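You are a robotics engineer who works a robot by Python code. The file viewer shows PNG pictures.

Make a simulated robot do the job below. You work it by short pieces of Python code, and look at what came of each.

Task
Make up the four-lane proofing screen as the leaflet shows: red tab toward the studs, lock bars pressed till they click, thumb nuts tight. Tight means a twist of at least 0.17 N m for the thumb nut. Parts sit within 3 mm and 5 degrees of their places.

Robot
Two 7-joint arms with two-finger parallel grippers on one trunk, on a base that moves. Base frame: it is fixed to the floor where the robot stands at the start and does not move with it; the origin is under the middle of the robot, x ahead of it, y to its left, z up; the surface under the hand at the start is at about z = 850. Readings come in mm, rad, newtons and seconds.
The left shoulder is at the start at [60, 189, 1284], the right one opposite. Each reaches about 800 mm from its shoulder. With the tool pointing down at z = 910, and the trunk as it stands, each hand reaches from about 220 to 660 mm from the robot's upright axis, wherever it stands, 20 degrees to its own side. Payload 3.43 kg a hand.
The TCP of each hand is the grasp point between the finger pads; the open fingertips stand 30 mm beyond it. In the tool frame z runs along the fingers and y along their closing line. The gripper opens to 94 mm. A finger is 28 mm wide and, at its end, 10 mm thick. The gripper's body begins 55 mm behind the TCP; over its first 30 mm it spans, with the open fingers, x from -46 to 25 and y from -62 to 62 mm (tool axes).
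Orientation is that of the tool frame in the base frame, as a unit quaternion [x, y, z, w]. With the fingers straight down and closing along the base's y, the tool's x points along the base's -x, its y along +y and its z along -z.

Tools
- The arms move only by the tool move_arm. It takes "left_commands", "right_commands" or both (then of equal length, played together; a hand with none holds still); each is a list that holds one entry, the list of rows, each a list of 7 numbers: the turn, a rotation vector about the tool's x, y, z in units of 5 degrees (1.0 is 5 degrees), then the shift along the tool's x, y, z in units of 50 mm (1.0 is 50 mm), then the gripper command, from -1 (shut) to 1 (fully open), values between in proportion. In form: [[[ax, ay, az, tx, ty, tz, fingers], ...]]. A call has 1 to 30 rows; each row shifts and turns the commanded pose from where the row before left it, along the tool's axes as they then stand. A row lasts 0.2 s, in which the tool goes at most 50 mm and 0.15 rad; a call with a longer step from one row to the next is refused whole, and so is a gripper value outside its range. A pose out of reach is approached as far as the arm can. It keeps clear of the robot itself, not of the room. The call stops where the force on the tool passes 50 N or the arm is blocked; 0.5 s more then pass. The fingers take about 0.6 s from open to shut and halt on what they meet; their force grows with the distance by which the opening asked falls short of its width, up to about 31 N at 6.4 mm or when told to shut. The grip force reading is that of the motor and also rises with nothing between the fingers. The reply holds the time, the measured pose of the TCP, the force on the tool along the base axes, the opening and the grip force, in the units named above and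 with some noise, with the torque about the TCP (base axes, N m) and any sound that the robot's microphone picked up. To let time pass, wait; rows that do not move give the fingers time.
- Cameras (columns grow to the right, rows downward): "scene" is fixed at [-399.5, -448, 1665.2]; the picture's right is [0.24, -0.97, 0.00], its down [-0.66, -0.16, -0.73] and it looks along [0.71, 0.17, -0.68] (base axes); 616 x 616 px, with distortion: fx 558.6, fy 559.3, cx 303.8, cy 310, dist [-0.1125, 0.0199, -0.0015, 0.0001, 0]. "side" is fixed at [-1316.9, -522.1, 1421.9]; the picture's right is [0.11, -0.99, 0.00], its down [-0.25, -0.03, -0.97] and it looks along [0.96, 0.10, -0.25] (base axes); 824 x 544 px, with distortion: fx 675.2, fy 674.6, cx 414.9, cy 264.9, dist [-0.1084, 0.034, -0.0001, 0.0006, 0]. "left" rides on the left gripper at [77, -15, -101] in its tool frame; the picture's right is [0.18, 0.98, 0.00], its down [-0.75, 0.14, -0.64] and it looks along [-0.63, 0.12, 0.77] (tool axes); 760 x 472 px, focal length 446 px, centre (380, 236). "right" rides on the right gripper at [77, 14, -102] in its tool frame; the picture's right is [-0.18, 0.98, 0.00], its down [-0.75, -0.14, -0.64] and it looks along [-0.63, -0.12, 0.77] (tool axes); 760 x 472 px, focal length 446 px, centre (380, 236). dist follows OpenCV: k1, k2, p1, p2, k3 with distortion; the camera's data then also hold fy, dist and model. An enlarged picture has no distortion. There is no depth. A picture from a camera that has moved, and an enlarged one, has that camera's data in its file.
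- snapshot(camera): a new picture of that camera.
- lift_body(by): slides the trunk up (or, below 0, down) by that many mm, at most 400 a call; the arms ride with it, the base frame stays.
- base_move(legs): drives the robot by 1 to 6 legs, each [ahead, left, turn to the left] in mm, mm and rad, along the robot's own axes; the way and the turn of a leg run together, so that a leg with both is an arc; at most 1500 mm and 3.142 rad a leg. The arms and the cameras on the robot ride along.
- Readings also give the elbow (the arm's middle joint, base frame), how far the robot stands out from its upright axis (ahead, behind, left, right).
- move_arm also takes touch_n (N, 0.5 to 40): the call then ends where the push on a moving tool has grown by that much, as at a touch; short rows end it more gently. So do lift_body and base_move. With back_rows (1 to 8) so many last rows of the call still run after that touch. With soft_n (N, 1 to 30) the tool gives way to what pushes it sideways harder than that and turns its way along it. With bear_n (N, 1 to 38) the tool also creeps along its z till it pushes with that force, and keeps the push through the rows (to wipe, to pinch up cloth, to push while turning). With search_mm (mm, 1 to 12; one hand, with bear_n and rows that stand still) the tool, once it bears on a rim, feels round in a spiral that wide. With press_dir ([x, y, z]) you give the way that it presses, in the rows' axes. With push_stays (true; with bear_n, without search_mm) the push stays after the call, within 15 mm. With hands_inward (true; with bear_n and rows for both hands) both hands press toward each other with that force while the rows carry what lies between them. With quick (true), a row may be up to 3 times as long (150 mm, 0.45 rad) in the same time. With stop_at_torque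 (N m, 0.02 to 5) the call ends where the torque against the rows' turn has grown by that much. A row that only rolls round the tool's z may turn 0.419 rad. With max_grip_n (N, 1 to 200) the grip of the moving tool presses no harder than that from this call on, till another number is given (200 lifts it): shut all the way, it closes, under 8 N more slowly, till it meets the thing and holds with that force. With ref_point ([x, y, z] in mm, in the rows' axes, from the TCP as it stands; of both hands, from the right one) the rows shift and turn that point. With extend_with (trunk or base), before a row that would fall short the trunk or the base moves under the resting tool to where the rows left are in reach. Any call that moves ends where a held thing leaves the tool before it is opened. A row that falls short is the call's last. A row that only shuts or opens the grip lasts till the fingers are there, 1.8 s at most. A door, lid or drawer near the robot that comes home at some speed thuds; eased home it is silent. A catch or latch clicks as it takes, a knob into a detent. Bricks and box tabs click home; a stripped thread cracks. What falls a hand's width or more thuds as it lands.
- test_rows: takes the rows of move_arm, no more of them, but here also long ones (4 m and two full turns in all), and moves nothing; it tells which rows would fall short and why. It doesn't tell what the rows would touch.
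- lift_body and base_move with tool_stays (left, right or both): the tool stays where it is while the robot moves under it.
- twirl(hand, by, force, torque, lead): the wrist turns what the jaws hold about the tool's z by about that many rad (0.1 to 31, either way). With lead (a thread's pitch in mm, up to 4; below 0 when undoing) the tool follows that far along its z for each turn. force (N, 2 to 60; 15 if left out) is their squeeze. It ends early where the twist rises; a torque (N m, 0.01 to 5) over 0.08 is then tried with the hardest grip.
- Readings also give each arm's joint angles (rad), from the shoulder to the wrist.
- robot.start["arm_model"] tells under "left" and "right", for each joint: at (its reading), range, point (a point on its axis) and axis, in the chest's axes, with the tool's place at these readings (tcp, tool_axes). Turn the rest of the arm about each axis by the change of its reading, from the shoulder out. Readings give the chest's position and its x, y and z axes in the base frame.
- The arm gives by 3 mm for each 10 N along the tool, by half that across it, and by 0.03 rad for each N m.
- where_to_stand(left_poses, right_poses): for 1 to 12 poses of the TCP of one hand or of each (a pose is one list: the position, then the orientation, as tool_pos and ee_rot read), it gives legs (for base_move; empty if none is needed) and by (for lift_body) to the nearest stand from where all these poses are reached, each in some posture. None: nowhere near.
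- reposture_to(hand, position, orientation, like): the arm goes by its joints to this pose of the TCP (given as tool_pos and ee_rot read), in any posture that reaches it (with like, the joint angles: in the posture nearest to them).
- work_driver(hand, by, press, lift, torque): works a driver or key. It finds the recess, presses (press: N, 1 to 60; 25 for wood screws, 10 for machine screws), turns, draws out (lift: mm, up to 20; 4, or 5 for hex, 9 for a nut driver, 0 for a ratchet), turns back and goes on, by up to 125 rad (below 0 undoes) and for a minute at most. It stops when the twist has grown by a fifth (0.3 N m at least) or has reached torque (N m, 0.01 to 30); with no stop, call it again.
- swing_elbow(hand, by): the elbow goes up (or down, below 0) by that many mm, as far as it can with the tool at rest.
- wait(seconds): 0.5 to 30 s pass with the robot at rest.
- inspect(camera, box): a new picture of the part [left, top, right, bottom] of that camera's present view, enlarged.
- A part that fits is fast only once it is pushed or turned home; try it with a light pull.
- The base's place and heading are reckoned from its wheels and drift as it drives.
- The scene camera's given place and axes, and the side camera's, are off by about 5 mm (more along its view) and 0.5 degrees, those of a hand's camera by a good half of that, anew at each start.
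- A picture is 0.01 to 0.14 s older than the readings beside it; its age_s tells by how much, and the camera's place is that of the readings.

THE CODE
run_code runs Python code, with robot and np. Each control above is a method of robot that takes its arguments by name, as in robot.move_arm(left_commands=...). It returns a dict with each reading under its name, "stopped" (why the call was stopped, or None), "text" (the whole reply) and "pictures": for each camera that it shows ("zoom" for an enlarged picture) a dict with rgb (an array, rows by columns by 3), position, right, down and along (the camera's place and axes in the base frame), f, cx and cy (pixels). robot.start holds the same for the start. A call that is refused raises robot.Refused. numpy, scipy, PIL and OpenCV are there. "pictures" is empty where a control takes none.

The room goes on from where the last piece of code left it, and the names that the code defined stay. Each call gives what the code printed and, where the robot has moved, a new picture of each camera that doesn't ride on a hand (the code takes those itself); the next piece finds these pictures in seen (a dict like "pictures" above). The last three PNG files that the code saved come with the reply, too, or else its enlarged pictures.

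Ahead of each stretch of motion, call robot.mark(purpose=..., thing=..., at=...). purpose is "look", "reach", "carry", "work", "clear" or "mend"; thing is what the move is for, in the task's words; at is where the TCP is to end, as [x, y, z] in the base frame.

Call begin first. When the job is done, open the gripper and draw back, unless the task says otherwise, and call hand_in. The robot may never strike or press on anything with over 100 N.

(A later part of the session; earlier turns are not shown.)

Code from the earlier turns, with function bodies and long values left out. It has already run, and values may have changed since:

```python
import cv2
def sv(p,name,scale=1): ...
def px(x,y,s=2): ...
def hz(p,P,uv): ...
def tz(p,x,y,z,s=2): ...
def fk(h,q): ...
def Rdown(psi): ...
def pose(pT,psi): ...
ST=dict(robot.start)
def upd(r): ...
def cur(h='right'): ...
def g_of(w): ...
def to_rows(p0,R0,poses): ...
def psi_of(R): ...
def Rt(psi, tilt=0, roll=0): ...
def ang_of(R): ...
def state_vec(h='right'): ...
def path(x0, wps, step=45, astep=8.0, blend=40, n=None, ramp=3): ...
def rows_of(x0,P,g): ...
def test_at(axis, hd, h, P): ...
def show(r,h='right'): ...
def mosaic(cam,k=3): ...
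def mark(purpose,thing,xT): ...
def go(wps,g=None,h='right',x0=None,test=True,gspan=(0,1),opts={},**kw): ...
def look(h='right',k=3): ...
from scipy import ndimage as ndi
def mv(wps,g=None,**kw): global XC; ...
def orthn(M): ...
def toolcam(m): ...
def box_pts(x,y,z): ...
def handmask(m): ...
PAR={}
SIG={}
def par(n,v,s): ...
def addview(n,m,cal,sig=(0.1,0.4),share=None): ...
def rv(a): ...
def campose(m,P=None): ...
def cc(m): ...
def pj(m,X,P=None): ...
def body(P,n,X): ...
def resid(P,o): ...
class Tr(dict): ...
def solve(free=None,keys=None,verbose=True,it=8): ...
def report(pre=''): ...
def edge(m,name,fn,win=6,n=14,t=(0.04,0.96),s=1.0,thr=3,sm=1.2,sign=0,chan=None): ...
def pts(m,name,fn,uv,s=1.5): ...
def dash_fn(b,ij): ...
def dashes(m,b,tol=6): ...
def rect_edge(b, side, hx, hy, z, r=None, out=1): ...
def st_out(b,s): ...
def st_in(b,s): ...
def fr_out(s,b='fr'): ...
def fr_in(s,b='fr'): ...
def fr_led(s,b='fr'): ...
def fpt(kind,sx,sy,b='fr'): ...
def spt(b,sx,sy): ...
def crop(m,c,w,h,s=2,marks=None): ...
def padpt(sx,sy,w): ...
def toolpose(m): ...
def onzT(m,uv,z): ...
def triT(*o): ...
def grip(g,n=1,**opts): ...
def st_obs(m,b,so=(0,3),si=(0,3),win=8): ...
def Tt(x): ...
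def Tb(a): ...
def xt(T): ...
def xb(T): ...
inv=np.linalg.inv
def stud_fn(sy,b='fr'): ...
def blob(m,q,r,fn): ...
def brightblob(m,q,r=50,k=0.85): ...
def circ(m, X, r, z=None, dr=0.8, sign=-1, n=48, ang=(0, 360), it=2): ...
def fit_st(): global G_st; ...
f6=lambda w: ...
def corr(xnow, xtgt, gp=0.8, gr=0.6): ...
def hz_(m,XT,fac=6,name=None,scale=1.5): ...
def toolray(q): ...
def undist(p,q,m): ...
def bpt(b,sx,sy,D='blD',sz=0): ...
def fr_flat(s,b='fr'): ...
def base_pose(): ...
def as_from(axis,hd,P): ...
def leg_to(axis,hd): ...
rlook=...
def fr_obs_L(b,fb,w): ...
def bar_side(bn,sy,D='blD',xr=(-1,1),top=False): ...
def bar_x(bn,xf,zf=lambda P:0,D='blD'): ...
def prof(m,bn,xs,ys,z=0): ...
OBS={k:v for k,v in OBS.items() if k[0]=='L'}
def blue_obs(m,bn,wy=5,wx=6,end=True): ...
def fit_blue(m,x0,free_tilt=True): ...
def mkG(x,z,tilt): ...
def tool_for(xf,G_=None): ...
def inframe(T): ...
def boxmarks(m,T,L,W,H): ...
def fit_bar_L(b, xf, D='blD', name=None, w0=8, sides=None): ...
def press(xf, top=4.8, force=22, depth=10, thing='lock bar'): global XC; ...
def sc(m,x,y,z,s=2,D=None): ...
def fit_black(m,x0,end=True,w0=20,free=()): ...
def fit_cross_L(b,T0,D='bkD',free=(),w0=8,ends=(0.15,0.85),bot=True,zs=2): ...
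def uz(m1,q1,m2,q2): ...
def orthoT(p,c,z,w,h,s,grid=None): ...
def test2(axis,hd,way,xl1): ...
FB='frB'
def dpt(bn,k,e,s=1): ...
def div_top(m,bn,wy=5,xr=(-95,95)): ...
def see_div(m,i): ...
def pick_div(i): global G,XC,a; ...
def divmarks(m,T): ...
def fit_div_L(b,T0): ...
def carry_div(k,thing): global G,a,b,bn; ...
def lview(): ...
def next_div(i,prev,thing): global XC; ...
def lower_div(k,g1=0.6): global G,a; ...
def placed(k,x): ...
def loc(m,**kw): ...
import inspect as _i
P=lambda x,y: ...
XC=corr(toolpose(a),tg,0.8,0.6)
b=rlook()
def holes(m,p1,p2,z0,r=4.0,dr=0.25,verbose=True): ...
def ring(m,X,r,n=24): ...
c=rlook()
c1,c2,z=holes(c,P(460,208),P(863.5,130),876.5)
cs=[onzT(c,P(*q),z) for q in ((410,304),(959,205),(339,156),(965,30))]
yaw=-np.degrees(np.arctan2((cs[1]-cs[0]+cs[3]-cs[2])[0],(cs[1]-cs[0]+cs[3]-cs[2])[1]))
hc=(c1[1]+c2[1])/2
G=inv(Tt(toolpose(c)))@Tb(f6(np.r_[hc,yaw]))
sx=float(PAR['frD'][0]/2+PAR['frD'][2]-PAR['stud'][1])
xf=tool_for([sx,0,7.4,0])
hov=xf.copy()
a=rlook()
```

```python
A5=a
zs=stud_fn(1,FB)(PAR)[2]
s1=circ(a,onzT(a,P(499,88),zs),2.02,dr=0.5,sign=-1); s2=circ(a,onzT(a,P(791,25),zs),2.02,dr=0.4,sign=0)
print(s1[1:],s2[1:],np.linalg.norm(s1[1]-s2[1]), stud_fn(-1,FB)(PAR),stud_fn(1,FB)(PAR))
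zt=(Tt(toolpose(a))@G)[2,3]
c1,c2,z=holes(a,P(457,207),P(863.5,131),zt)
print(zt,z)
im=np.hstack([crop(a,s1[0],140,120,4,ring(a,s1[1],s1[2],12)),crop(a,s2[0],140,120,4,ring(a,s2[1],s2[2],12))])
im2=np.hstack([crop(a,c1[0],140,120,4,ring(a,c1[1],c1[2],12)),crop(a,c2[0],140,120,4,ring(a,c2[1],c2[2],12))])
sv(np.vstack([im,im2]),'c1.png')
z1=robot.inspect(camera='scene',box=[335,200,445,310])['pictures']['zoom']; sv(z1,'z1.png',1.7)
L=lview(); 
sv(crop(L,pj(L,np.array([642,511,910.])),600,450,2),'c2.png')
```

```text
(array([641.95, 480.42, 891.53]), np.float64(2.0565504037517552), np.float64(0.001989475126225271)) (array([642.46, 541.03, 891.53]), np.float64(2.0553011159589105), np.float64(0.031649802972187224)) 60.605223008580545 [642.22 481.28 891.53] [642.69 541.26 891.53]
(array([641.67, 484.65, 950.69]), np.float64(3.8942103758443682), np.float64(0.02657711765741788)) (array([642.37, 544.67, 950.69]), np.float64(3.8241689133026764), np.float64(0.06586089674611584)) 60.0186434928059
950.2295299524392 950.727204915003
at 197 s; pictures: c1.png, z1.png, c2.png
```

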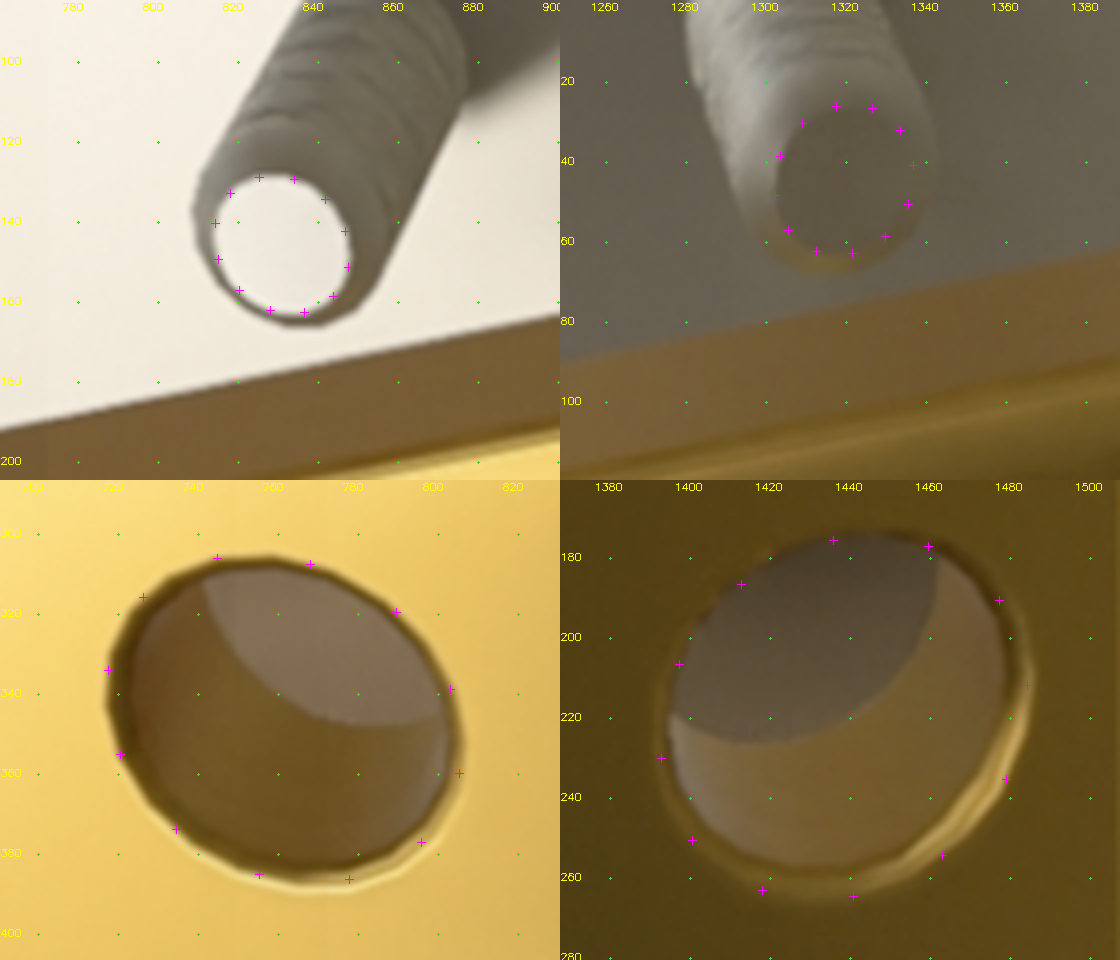

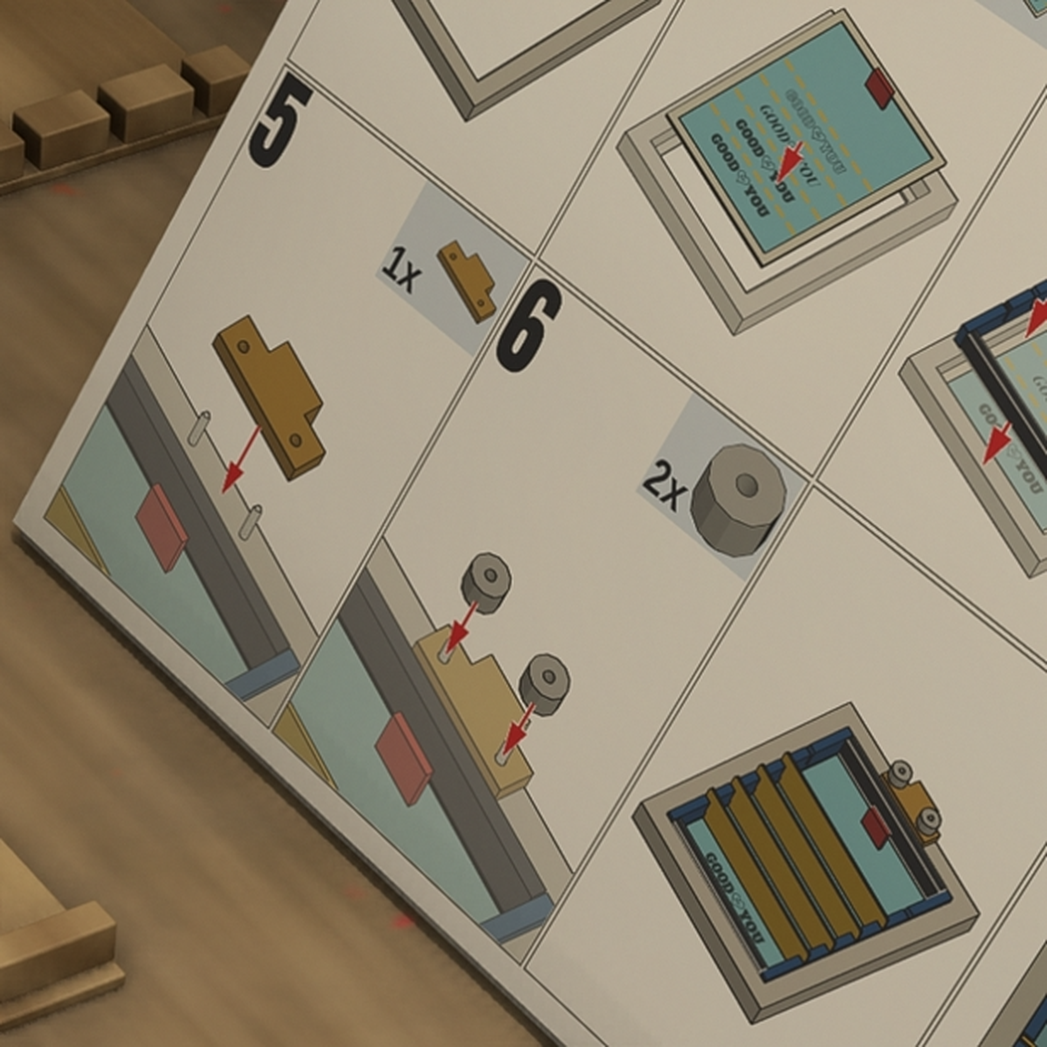

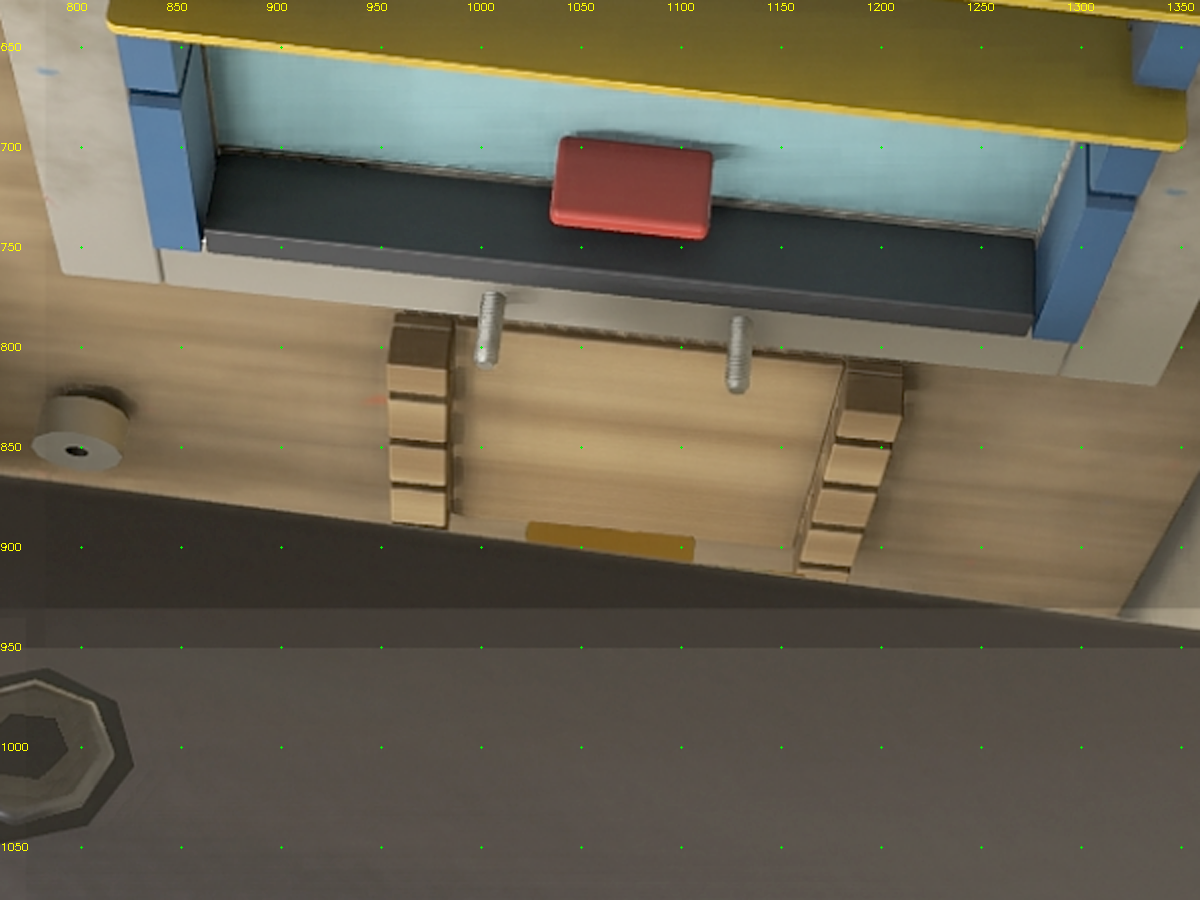

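```python
cs=[onzT(a,P(*q),z) for q in ((410.5,304),(961,206),(340,156),(966,30))]; print(np.array(cs))
yaw=-np.degrees(np.arctan2((cs[1]-cs[0]+cs[3]-cs[2])[0],(cs[1]-cs[0]+cs[3]-cs[2])[1]))
yawh=-np.degrees(np.arctan2((c2[1]-c1[1])[0],60)); print(yaw,yawh,np.mean(cs,0))
hc=(c1[1]+c2[1])/2
G=inv(Tt(toolpose(a)))@Tb(f6(np.r_[hc,(yaw+yawh)/2])); print(G[:3,3])
SIG[a['vp']][:]=[0.12]*3+[2.0]*3
pts(a,'stud-1',stud_fn(-1,FB),s1[0],0.5); pts(a,'stud1',stud_fn(1,FB),s2[0],0.7)
solve(free=[a['vp']],keys=[k for k in OBS if OBS[k]['view']==a['name']])
print(toolpose(a),inframe(Tt(toolpose(a))@G))
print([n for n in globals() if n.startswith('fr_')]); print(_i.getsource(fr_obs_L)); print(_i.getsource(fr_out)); print(PAR['frD'],PAR[FB])
```

```text
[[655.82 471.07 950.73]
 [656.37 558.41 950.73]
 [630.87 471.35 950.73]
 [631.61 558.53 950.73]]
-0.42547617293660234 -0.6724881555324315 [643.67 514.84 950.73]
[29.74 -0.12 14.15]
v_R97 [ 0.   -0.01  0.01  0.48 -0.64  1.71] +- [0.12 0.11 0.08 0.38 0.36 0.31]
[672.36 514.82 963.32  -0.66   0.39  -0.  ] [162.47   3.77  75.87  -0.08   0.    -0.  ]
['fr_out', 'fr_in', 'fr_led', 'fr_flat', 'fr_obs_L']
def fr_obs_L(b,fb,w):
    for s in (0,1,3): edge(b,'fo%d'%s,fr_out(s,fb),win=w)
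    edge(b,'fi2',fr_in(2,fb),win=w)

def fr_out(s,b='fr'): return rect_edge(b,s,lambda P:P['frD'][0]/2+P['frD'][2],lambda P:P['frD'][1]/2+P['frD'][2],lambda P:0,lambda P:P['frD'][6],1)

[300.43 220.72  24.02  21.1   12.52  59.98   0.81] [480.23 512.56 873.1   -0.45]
at 197 s; pictures: none, as the robot has not moved
```

```python
def fr_edges(m,verbose=True):
    out={}
    for s in range(4):
        edge(m,'tmp',fr_out(s,FB),win=10,n=40,t=(0.01,0.99)); o=OBS.pop(m['name']+':tmp',None)
        if o is None: continue
        X=np.array([(inv(Tb(PAR[FB]))@np.r_[onzT(m,q,PAR[FB][2]),1])[:2] for q in o['uv']]); out[s]=(o['uv'],X)
        if verbose: print(s,np.round(X,2).tolist())
    return out
E0=fr_edges(a)
tg=tool_for([sx,0,29.5,0]); print(tg)
XC=corr(toolpose(a),tg,0.7,0.6)
r=mv([np.r_[tg[:2],930,tg[3:]],tg],opts=dict(touch_n=4))
b=rlook(); print(toolpose(b),inframe(Tt(toolpose(b))@G)); sv(b['rgb'],'a.png',0.6)
E1=fr_edges(b)
L=lview(); zz=hz_(L,np.array([642,511,890.]),6,'z1.png')
```

```text
0 [[173.24, -130.88], [173.25, -125.62], [173.21, -120.34], [173.22, -115.08], [173.25, -109.83], [173.22, -104.55], [173.22, -99.29], [173.23, -92.71], [173.23, -87.45], [173.2, -82.18], [173.24, -76.92], [174.95, -72.1], [174.92, -66.8], [174.91, -60.18], [174.91, -54.88], [175.25, -49.65], [175.21, -44.34], [175.21, -39.04], [175.2, -33.74], [175.2, -28.44], [175.16, -21.81], [175.16, -16.52], [175.12, -11.22], [175.11, -5.92], [175.11, -0.62], [175.07, 4.68], [175.04, 11.3], [175.03, 16.6], [175.03, 21.89], [174.7, 27.16], [174.73, 32.45], [174.7, 37.74], [174.15, 42.95], [174.15, 49.55], [174.15, 54.83], [174.09, 60.1], [174.06, 65.37], [174.18, 70.68], [174.21, 75.97], [174.21, 82.57]]
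3 [[136.32, -133.65], [138.04, -133.69], [139.75, -133.69], [141.46, -133.68], [143.19, -133.72], [144.9, -133.72], [146.61, -133.72], [148.32, -133.72], [150.04, -133.72], [151.75, -133.72], [153.46, -133.71], [155.17, -133.71], [156.88, -133.71], [158.6, -133.71], [160.32, -133.75], [162.03, -133.75], [163.73, -133.71], [165.46, -133.75], [167.17, -133.74], [168.88, -133.74], [170.6, -133.74]]
[672.09 511.09 916.95  -0.59   0.39   0.  ]
stop: None | x [672.09 510.61 918.1   -0.65   0.26   0.01] w 39.5 gf 30.7 F [ 0.56  0.3  -3.5 ] M [-0.01 -0.03 -0.02] t 199.7
   right joints allow a turn about the tool's z of: [2.269, -3.665]
   meas-cmd [-0.01 -0.48  1.15 -0.06 -0.13  0.01]
[670.96 509.74 917.95  -0.68   0.38   0.08] [161.1   -1.33  30.51  -0.1   -0.08   0.  ]
0 [[173.5, 32.29], [174.55, 37.71], [173.53, 50.73], [173.54, 57.31], [173.54, 62.58], [173.54, 69.16], [173.54, 75.74], [173.52, 82.32], [173.55, 87.59], [173.52, 94.16], [173.53, 100.75], [173.35, 107.25], [173.53, 113.91]]
at 200 s; pictures: scene, side, a.png, z1.png
```

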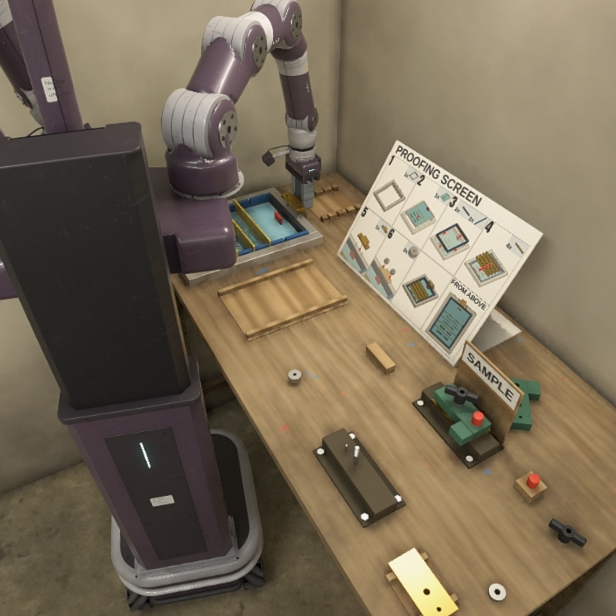

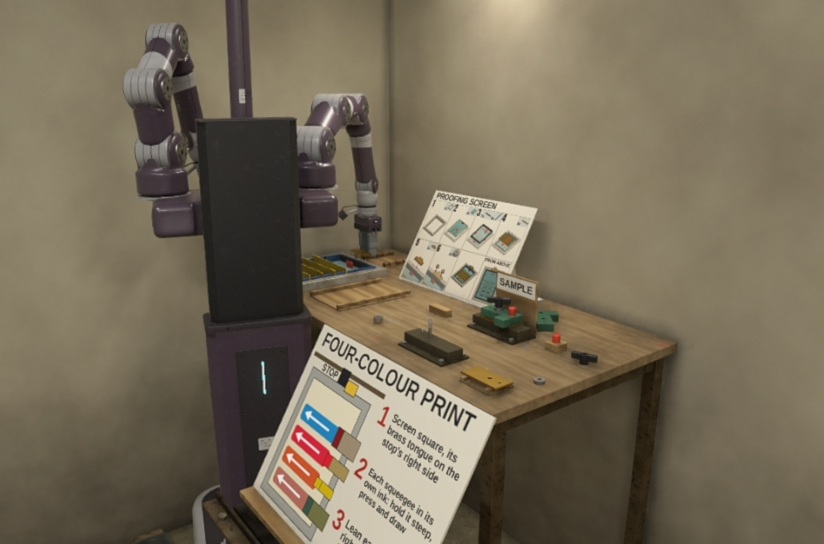

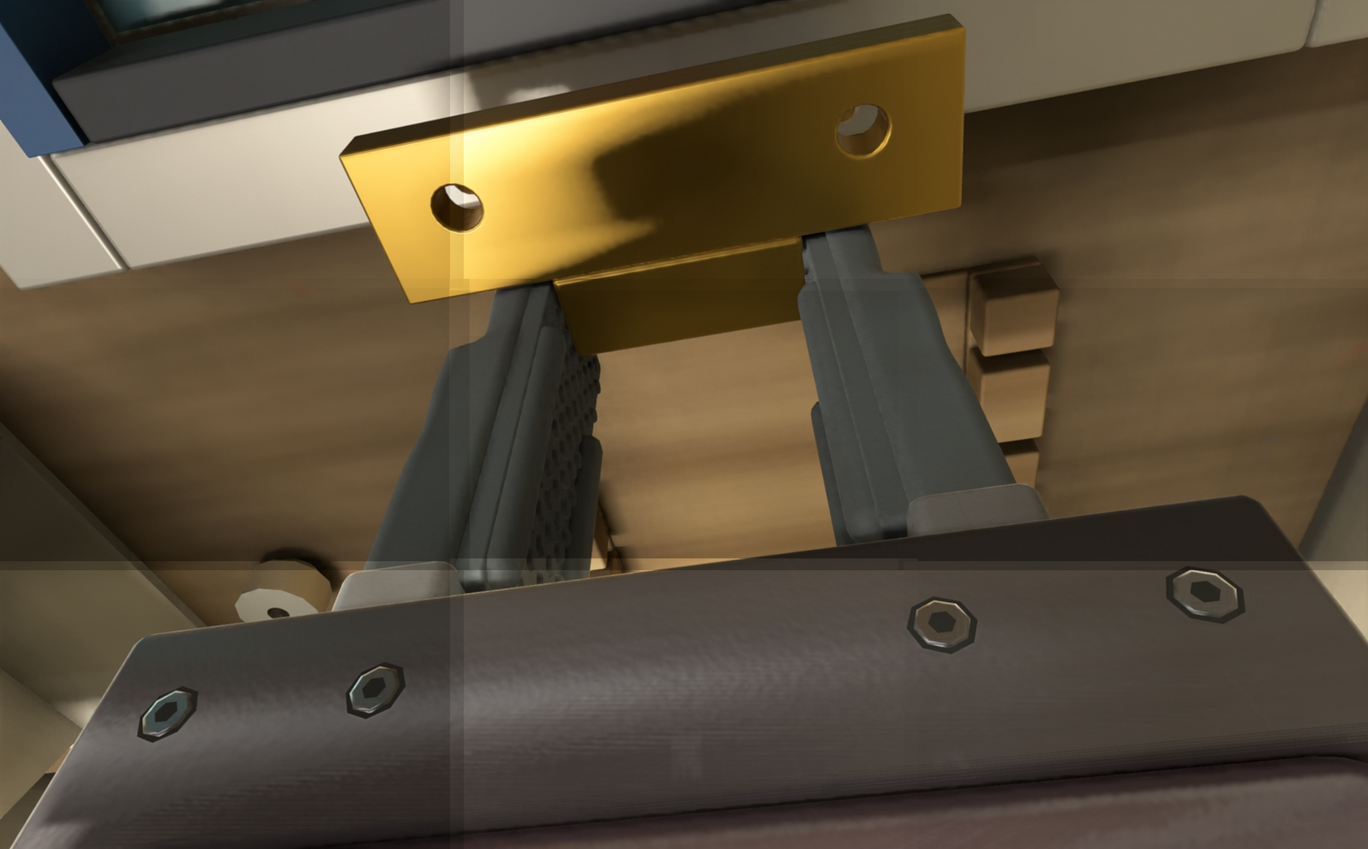

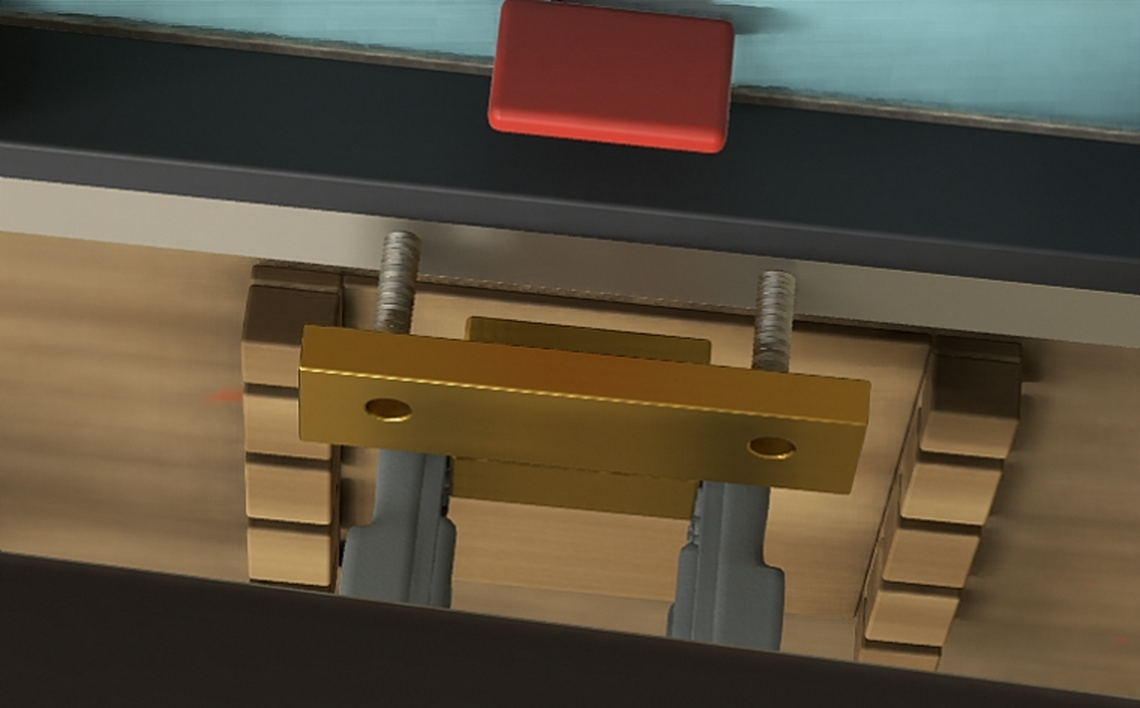

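```python
F=lambda X:(inv(Tb(PAR[FB]))@np.r_[X,1])[:3]
zf=PAR[FB][2]
def seam(m,sy):
    # darkest line of the rail's seam, in frame coords
    ys=np.arange(105,115,0.05)*sy; xs=np.linspace(163,172,20)
    Xf=np.stack(np.broadcast_arrays(xs[:,None],ys[None,:],0.),-1); X=Xf@Tb(PAR[FB])[:3,:3].T+PAR[FB][:3]
    q=pj(m,X).astype(np.float32); pr=cv2.remap(m['rgb'].astype(np.float32),q[...,0],q[...,1],cv2.INTER_LINEAR).mean((0,2))
    return ys[pr.argmin()]
def faredge(m,y0,y1):
    xs=np.arange(170,178,0.05); ys=np.linspace(y0,y1,30)
    Xf=np.stack(np.broadcast_arrays(xs[None,:],ys[:,None],0.),-1); X=Xf@Tb(PAR[FB])[:3,:3].T+PAR[FB][:3]
    q=pj(m,X).astype(np.float32); pr=cv2.remap(m['rgb'].astype(np.float32),q[...,0],q[...,1],cv2.INTER_LINEAR).mean(0)
    s=(pr[:,0]-pr[:,2])/pr.sum(1); return xs[ndi.gaussian_filter1d(s,2,order=1).argmax()]
print('a',seam(a,-1),faredge(a,-105,-85),faredge(a,60,78))
print('b',seam(b,-1),seam(b,1),faredge(b,-105,-85),faredge(b,60,78))
ims=[crop(b,c1[0],140,120,4,np.r_[ring(b,stud_fn(-1,FB)(PAR),2.02,16)]),crop(b,c2[0],140,120,4,ring(b,stud_fn(1,FB)(PAR),2.02,16))]
ims2=[crop(b,P(125,262),140,120,4),crop(b,P(1308,42),140,120,4)]
sv(np.vstack([np.hstack(ims),np.hstack(ims2)]),'c1.png')
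```

```text
a -109.24999999999976 174.15000000000094 174.25000000000097
b -111.9999999999996 114.94999999999943 173.5000000000008 173.60000000000082
at 200 s; pictures: c1.png
```

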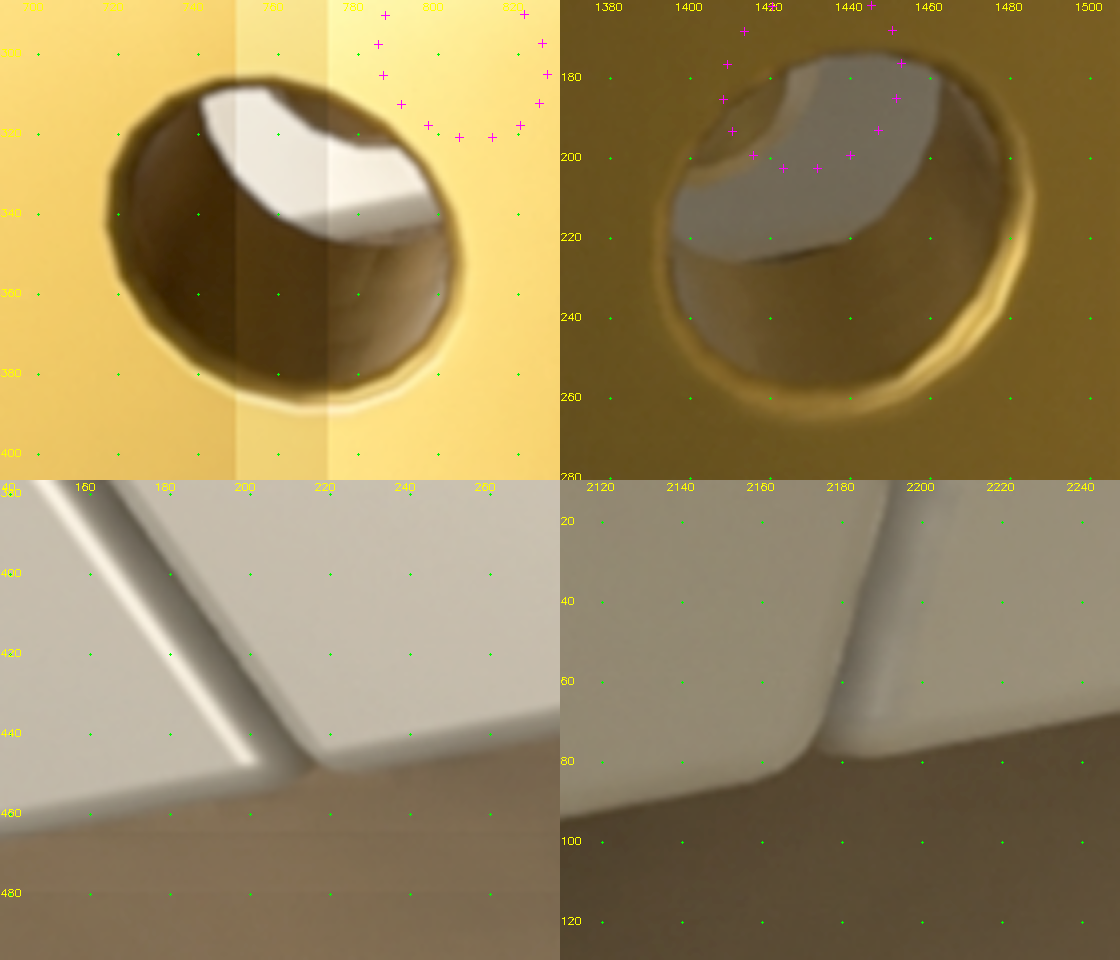

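```python
for z in (zf,zf+0.5,zf+1,zf+1.5): print(z,F(onzT(b,(216,448),z)),F(onzT(b,(2172,75),z)))
# left camera
for sy in (-1,1):
    X=stud_fn(sy,FB)(PAR).copy(); X[2]=zf+29.5
    cc_=circ(L,X,3.7,dr=1.2,sign=0,it=3); print('hole',F(cc_[1]),cc_[2:])
def vprof(m,x,z0,z1,y0,y1):
    ys=np.arange(y0,y1,0.05); zs_=np.linspace(z0,z1,20)
    Xf=np.stack(np.broadcast_arrays(x,ys[None,:],zs_[:,None]),-1); X=Xf@Tb(PAR[FB])[:3,:3].T+PAR[FB][:3]
    q=pj(m,X).astype(np.float32); pr=cv2.remap(m['rgb'].astype(np.float32),q[...,0],q[...,1],cv2.INTER_LINEAR).mean(0)
    g=np.linalg.norm(ndi.gaussian_filter1d(pr,5,axis=0,order=1),axis=1); return ys[g.argmax()]
print('studs',[round(vprof(L,sx,8,14,y-1.5,y+1.5),2) for y in (-33,-27,27,33)])
print('plate',[round(vprof(L,sx-11,23.5,28,y-2.5,y+2.5),2) for y in (-44,44)])
mk=[pj(L,body(PAR,FB,[sx+dx,y,z])) for dx,y,z in ((0,30,29.5),(0,-30,29.5),(-11,44,29.5),(-11,-44,29.5),(-11,44,22),(-11,-44,22),(0,30,10),(0,-30,10))]
sv(crop(L,pj(L,np.array([642,511,895.])),260,160,5,mk),'c2.png')
```

```text
873.1026468959408 [ 172.97 -111.77    0.  ] [172.81 106.28   0.  ]
873.6026468959408 [ 172.77 -111.34    0.5 ] [172.61 105.95   0.5 ]
874.1026468959408 [ 172.57 -110.91    1.  ] [172.41 105.62   1.  ]
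874.6026468959408 [ 172.37 -110.48    1.5 ] [172.21 105.29   1.5 ]
hole [160.83 -28.7   29.5 ] (np.float64(3.8192493121939415), np.float64(0.1324237506775563))
hole [160.63  31.26  29.5 ] (np.float64(3.7554331125742726), np.float64(0.08572099679216172))
studs [np.float64(-32.05), np.float64(-27.05), np.float64(27.35), np.float64(33.2)]
plate [np.float64(-42.85), np.float64(45.55)]
at 200 s; pictures: c2.png
```

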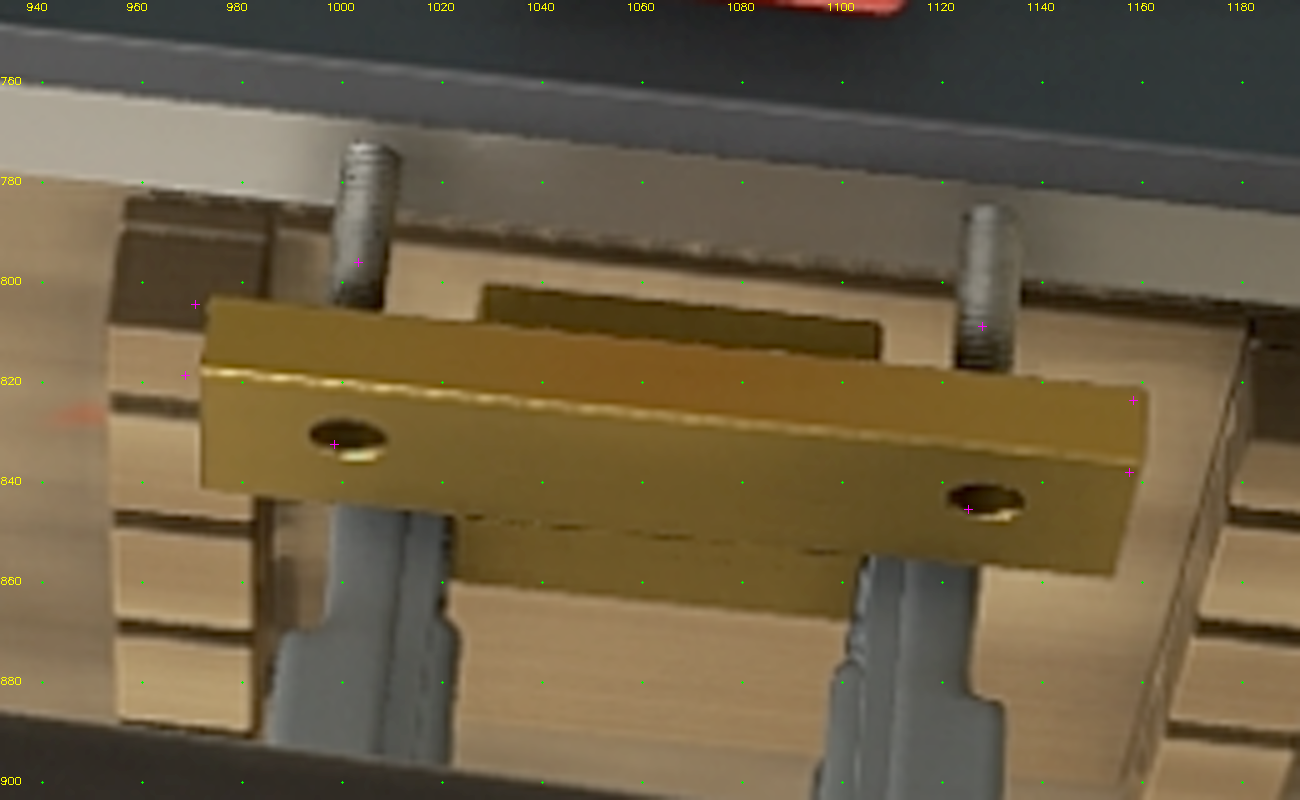

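```python
XC=tool_for([162.2,1.15,29.3,-0.05],G)
t1=tool_for([sx,0,27.5,0]); t2=tool_for([sx,0,5.5,0])
print(XC,t1,t2)
r=mv([t1,t2],step=4,blend=1,ramp=2,opts=dict(touch_n=5))
b=rlook(); print(toolpose(b),inframe(Tt(toolpose(b))@G)); sv(b['rgb'],'a.png',0.6)
L=lview(); zz=hz_(L,np.array([642,511,890.]),6,'z1.png')
```

```text
[672.07 512.22 916.75  -0.64   0.39   0.  ] [672.09 511.09 914.95  -0.59   0.39   0.  ] [672.09 511.09 892.95  -0.59   0.39   0.  ]
stop: None | x [670.94 508.94 896.1   -0.65   0.15   0.06] w 39.5 gf 31.3 F [-0.39 -0.86  0.  ] M [0.06 0.02 0.03] t 201.6
   right joints allow a turn about the tool's z of: [2.269, -3.665]
   meas-cmd [-1.15 -2.15  3.15 -0.06 -0.24  0.06]
[670.95 510.71 896.25  -0.56   0.33  -0.01] [161.07  -0.4    8.84   0.03   0.01   0.06]
at 202 s; pictures: scene, side, a.png, z1.png
```

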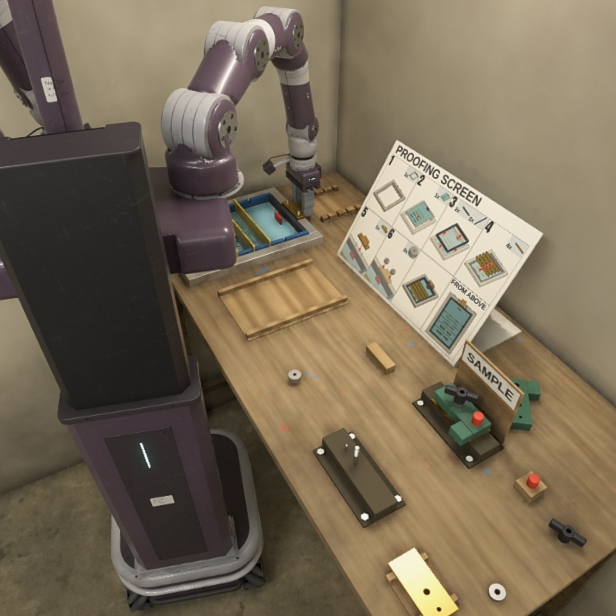

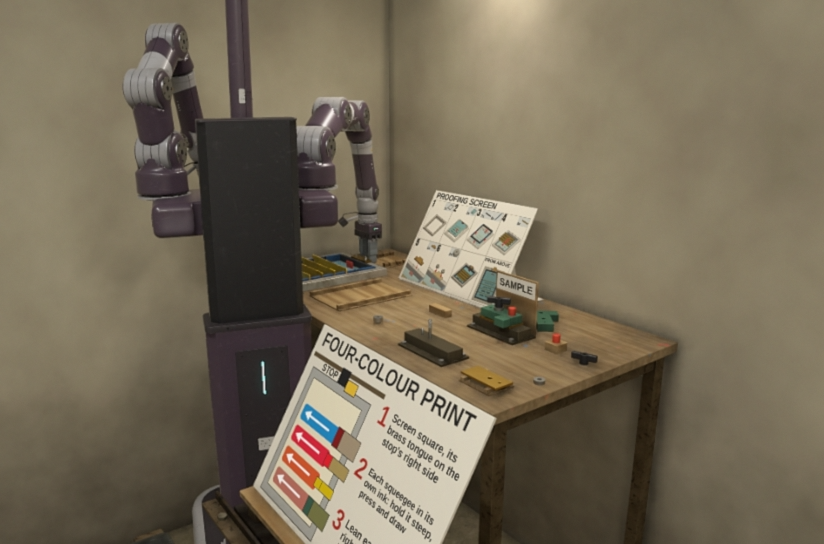

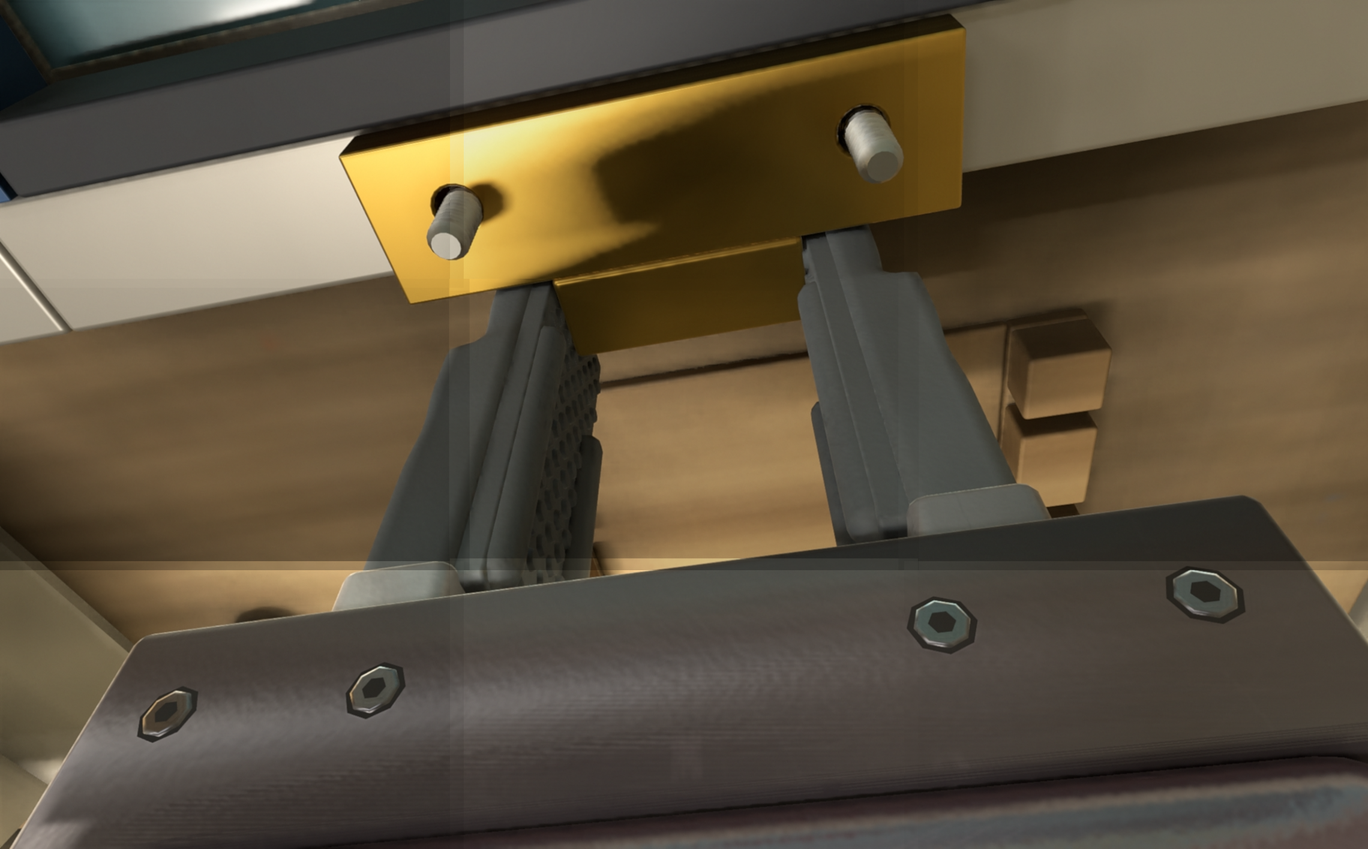

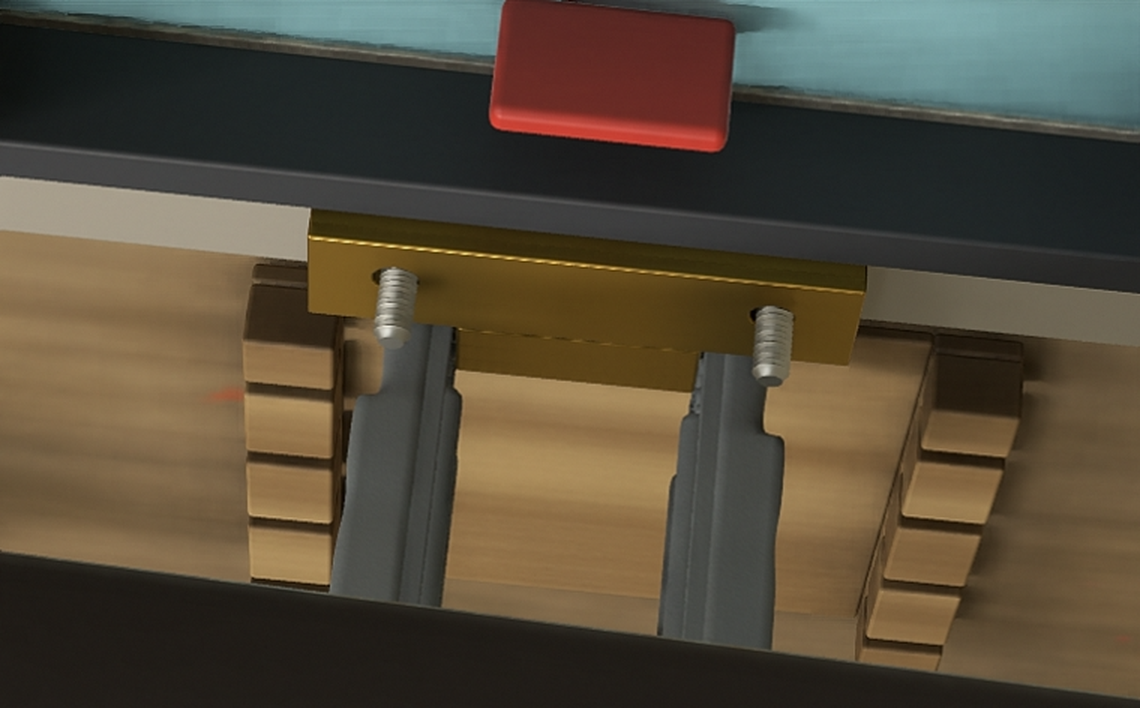

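```python
B5=b
s1=circ(b,onzT(b,P(446,246),zs),2.02,dr=0.4,sign=-1); s2=circ(b,onzT(b,P(882,166),zs),2.02,dr=0.3,sign=0)
print(s1[1:],s2[1:])
SIG[b['vp']][:]=[0.12]*3+[2.0]*3
pts(b,'stud-1',stud_fn(-1,FB),s1[0],0.5); pts(b,'stud1',stud_fn(1,FB),s2[0],0.7)
solve(free=[b['vp']],keys=[k for k in OBS if OBS[k]['view']==b['name']])
print(toolpose(b),inframe(Tt(toolpose(b))@G))
for z in (864,866,868):
    n=circ(A5,onzT(A5,P(320,506),z),3.1,dr=0.6,sign=1); print(n[1:]); nL=circ(L,onzT(L,(798,852),z),3.1,dr=0.8,sign=1); print(nL[1:])
print(triT((A5,n[0]),(L,nL[0])))
print('panel foot',[onzT(A5,P(*q),850.4) for q in ((0,228),(160,427),(318,610))])
sv(crop(A5,P(220,520),800,700,1.5),'c1.png')
sv(L['rgb'],'a.png',0.6)
print(ST['right_joint angles'],[j['range'] for j in robot.start['arm_model']['right']['joints']] if 'joints' in robot.start['arm_model']['right'] else robot.start['arm_model']['right'].keys())
```

```text
(array([642.21, 480.88, 891.53]), np.float64(2.0329571826260593), np.float64(0.020245792287428843)) (array([642.81, 541.73, 891.53]), np.float64(2.1268149225250483), np.float64(0.05702438105675567))
v_R101 [ 0.01 -0.02  0.08 -0.09 -0.47  1.54] +- [0.12 0.12 0.06 0.25 0.23 0.14]
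[671.56 510.55 894.78  -0.48   0.33   0.02] [161.69  -0.61   7.36   0.1   -0.02   0.06]
(array([771.88, 363.78, 864.  ]), np.float64(3.214080336228515), np.float64(0.02198910747813132))
(array([769.65, 364.95, 864.  ]), np.float64(3.1437188942940986), np.float64(0.09170971734951472))
(array([770.11, 365.45, 866.  ]), np.float64(3.181811950075976), np.float64(0.022060919919763))
(array([765.24, 365.85, 866.  ]), np.float64(3.090035877082363), np.float64(0.10393720336784518))
(array([768.34, 367.11, 868.  ]), np.float64(3.148335649164344), np.float64(0.021190456280453684))
(array([761.02, 366.73, 868.  ]), np.float64(3.1067999753479043), np.float64(0.09701303153864993))
(array([771.82, 364.12, 863.5 ]), [0.6, 0.6])
panel foot [array([661.62, 318.33, 850.4 ]), array([737.08, 317.57, 850.4 ]), array([842.17, 321.02, 850.4 ])]
[0.627, 1.054, 0.361, 1.408, -0.009, 0.314, 0.663] dict_keys(['at', 'range', 'point', 'axis', 'slides', 'tcp', 'tool_axes'])
at 202 s; pictures: c1.png, a.png
```

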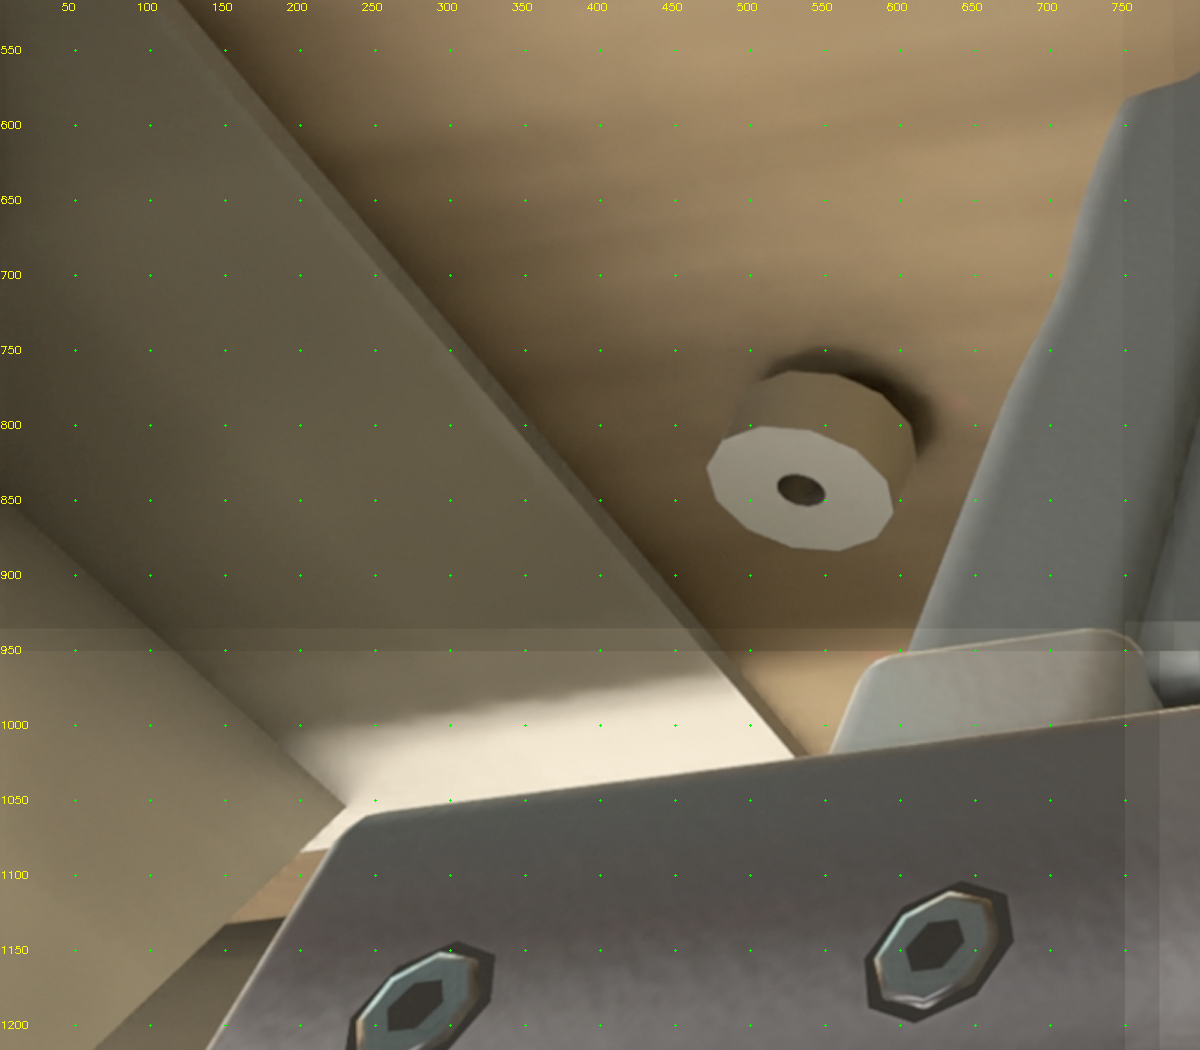

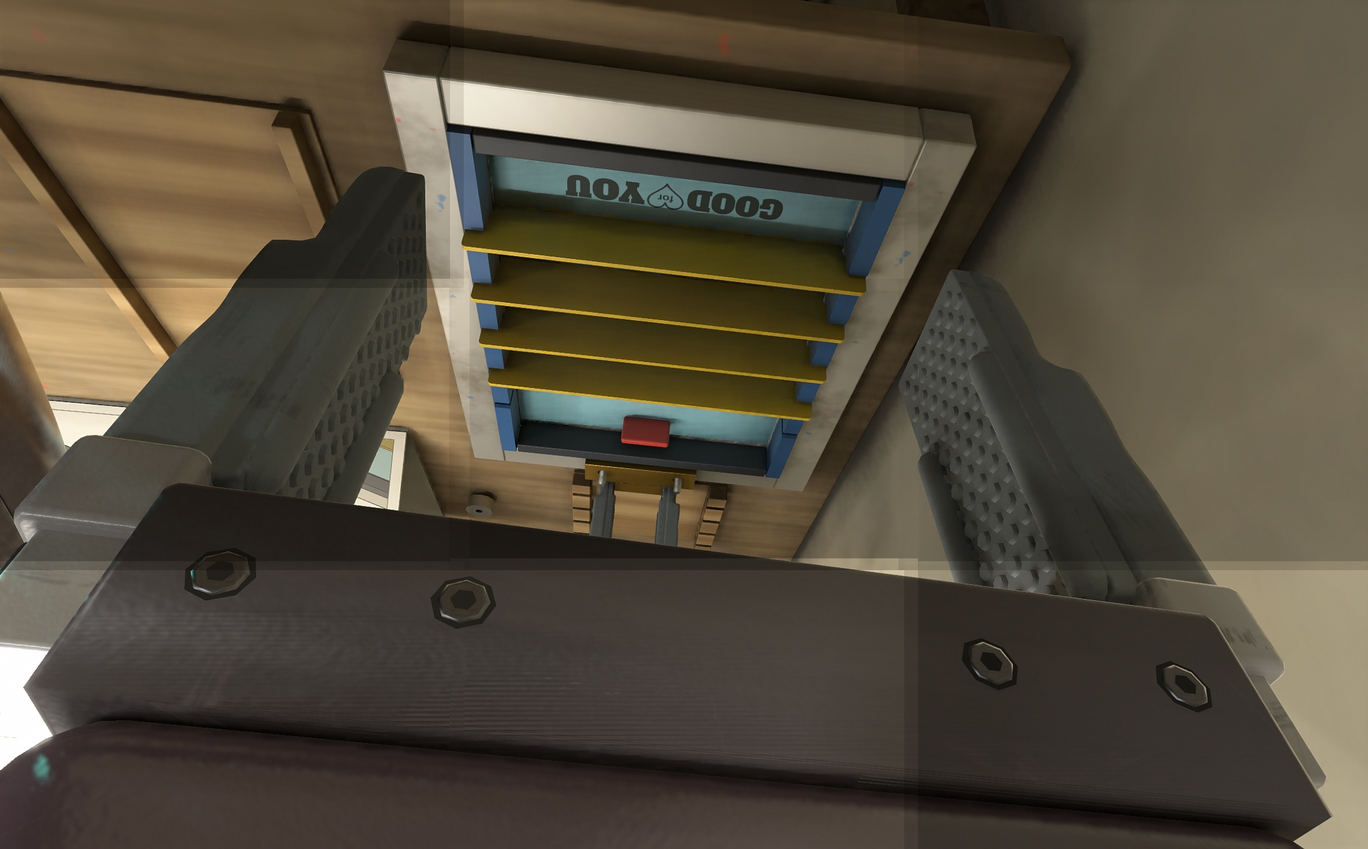

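```python
vs=[(707,468),(722,441),(760,427),(812,431),(858,450),(887,481),(893,512),(877,538),(839,550),(791,547),(747,529),(716,500)]
V=np.array([onzT(A5,np.array(px(x,y,1.5))+[0,516],865.5) for x,y in vs]); cN=V.mean(0); d=V-cN
an=np.degrees(np.angle(np.exp(12j*np.arctan2(d[:,1],d[:,0])).sum()))/12
print(cN,np.hypot(d[:,0],d[:,1]).mean(),'vertex angle',an)
psiN=-90+((an+15+15)%30-15); print(psiN)
GN=mkG(-6,20.5,3)
def tool_at(xn,G_): return xt(Tb(f6(xn))@inv(G_))
tg=tool_at(np.r_[cN,-90],GN); print(tg)
def extent(x):
    T=Tt(f6(x)); pts_=np.array([[-46,18,55],[-46,-18,55],[-23.5,48,55],[-23.5,-48,55],[23.5,-48,55],[23.5,48,55]]); return (pts_@T[:3,:3].T+T[:3,3])[:,1].min()
print(extent(tg),extent(tool_at(np.r_[cN,psiN],GN)))
```

```text
[770.37 365.19 865.5 ] 12.509558916227276 vertex angle -2.89264756190204
-77.89264756190204
[770.37 372.25 885.66 -90.     3.    -0.  ]
323.43484056478957 320.5881383543529
at 202 s; pictures: none, as the robot has not moved
```

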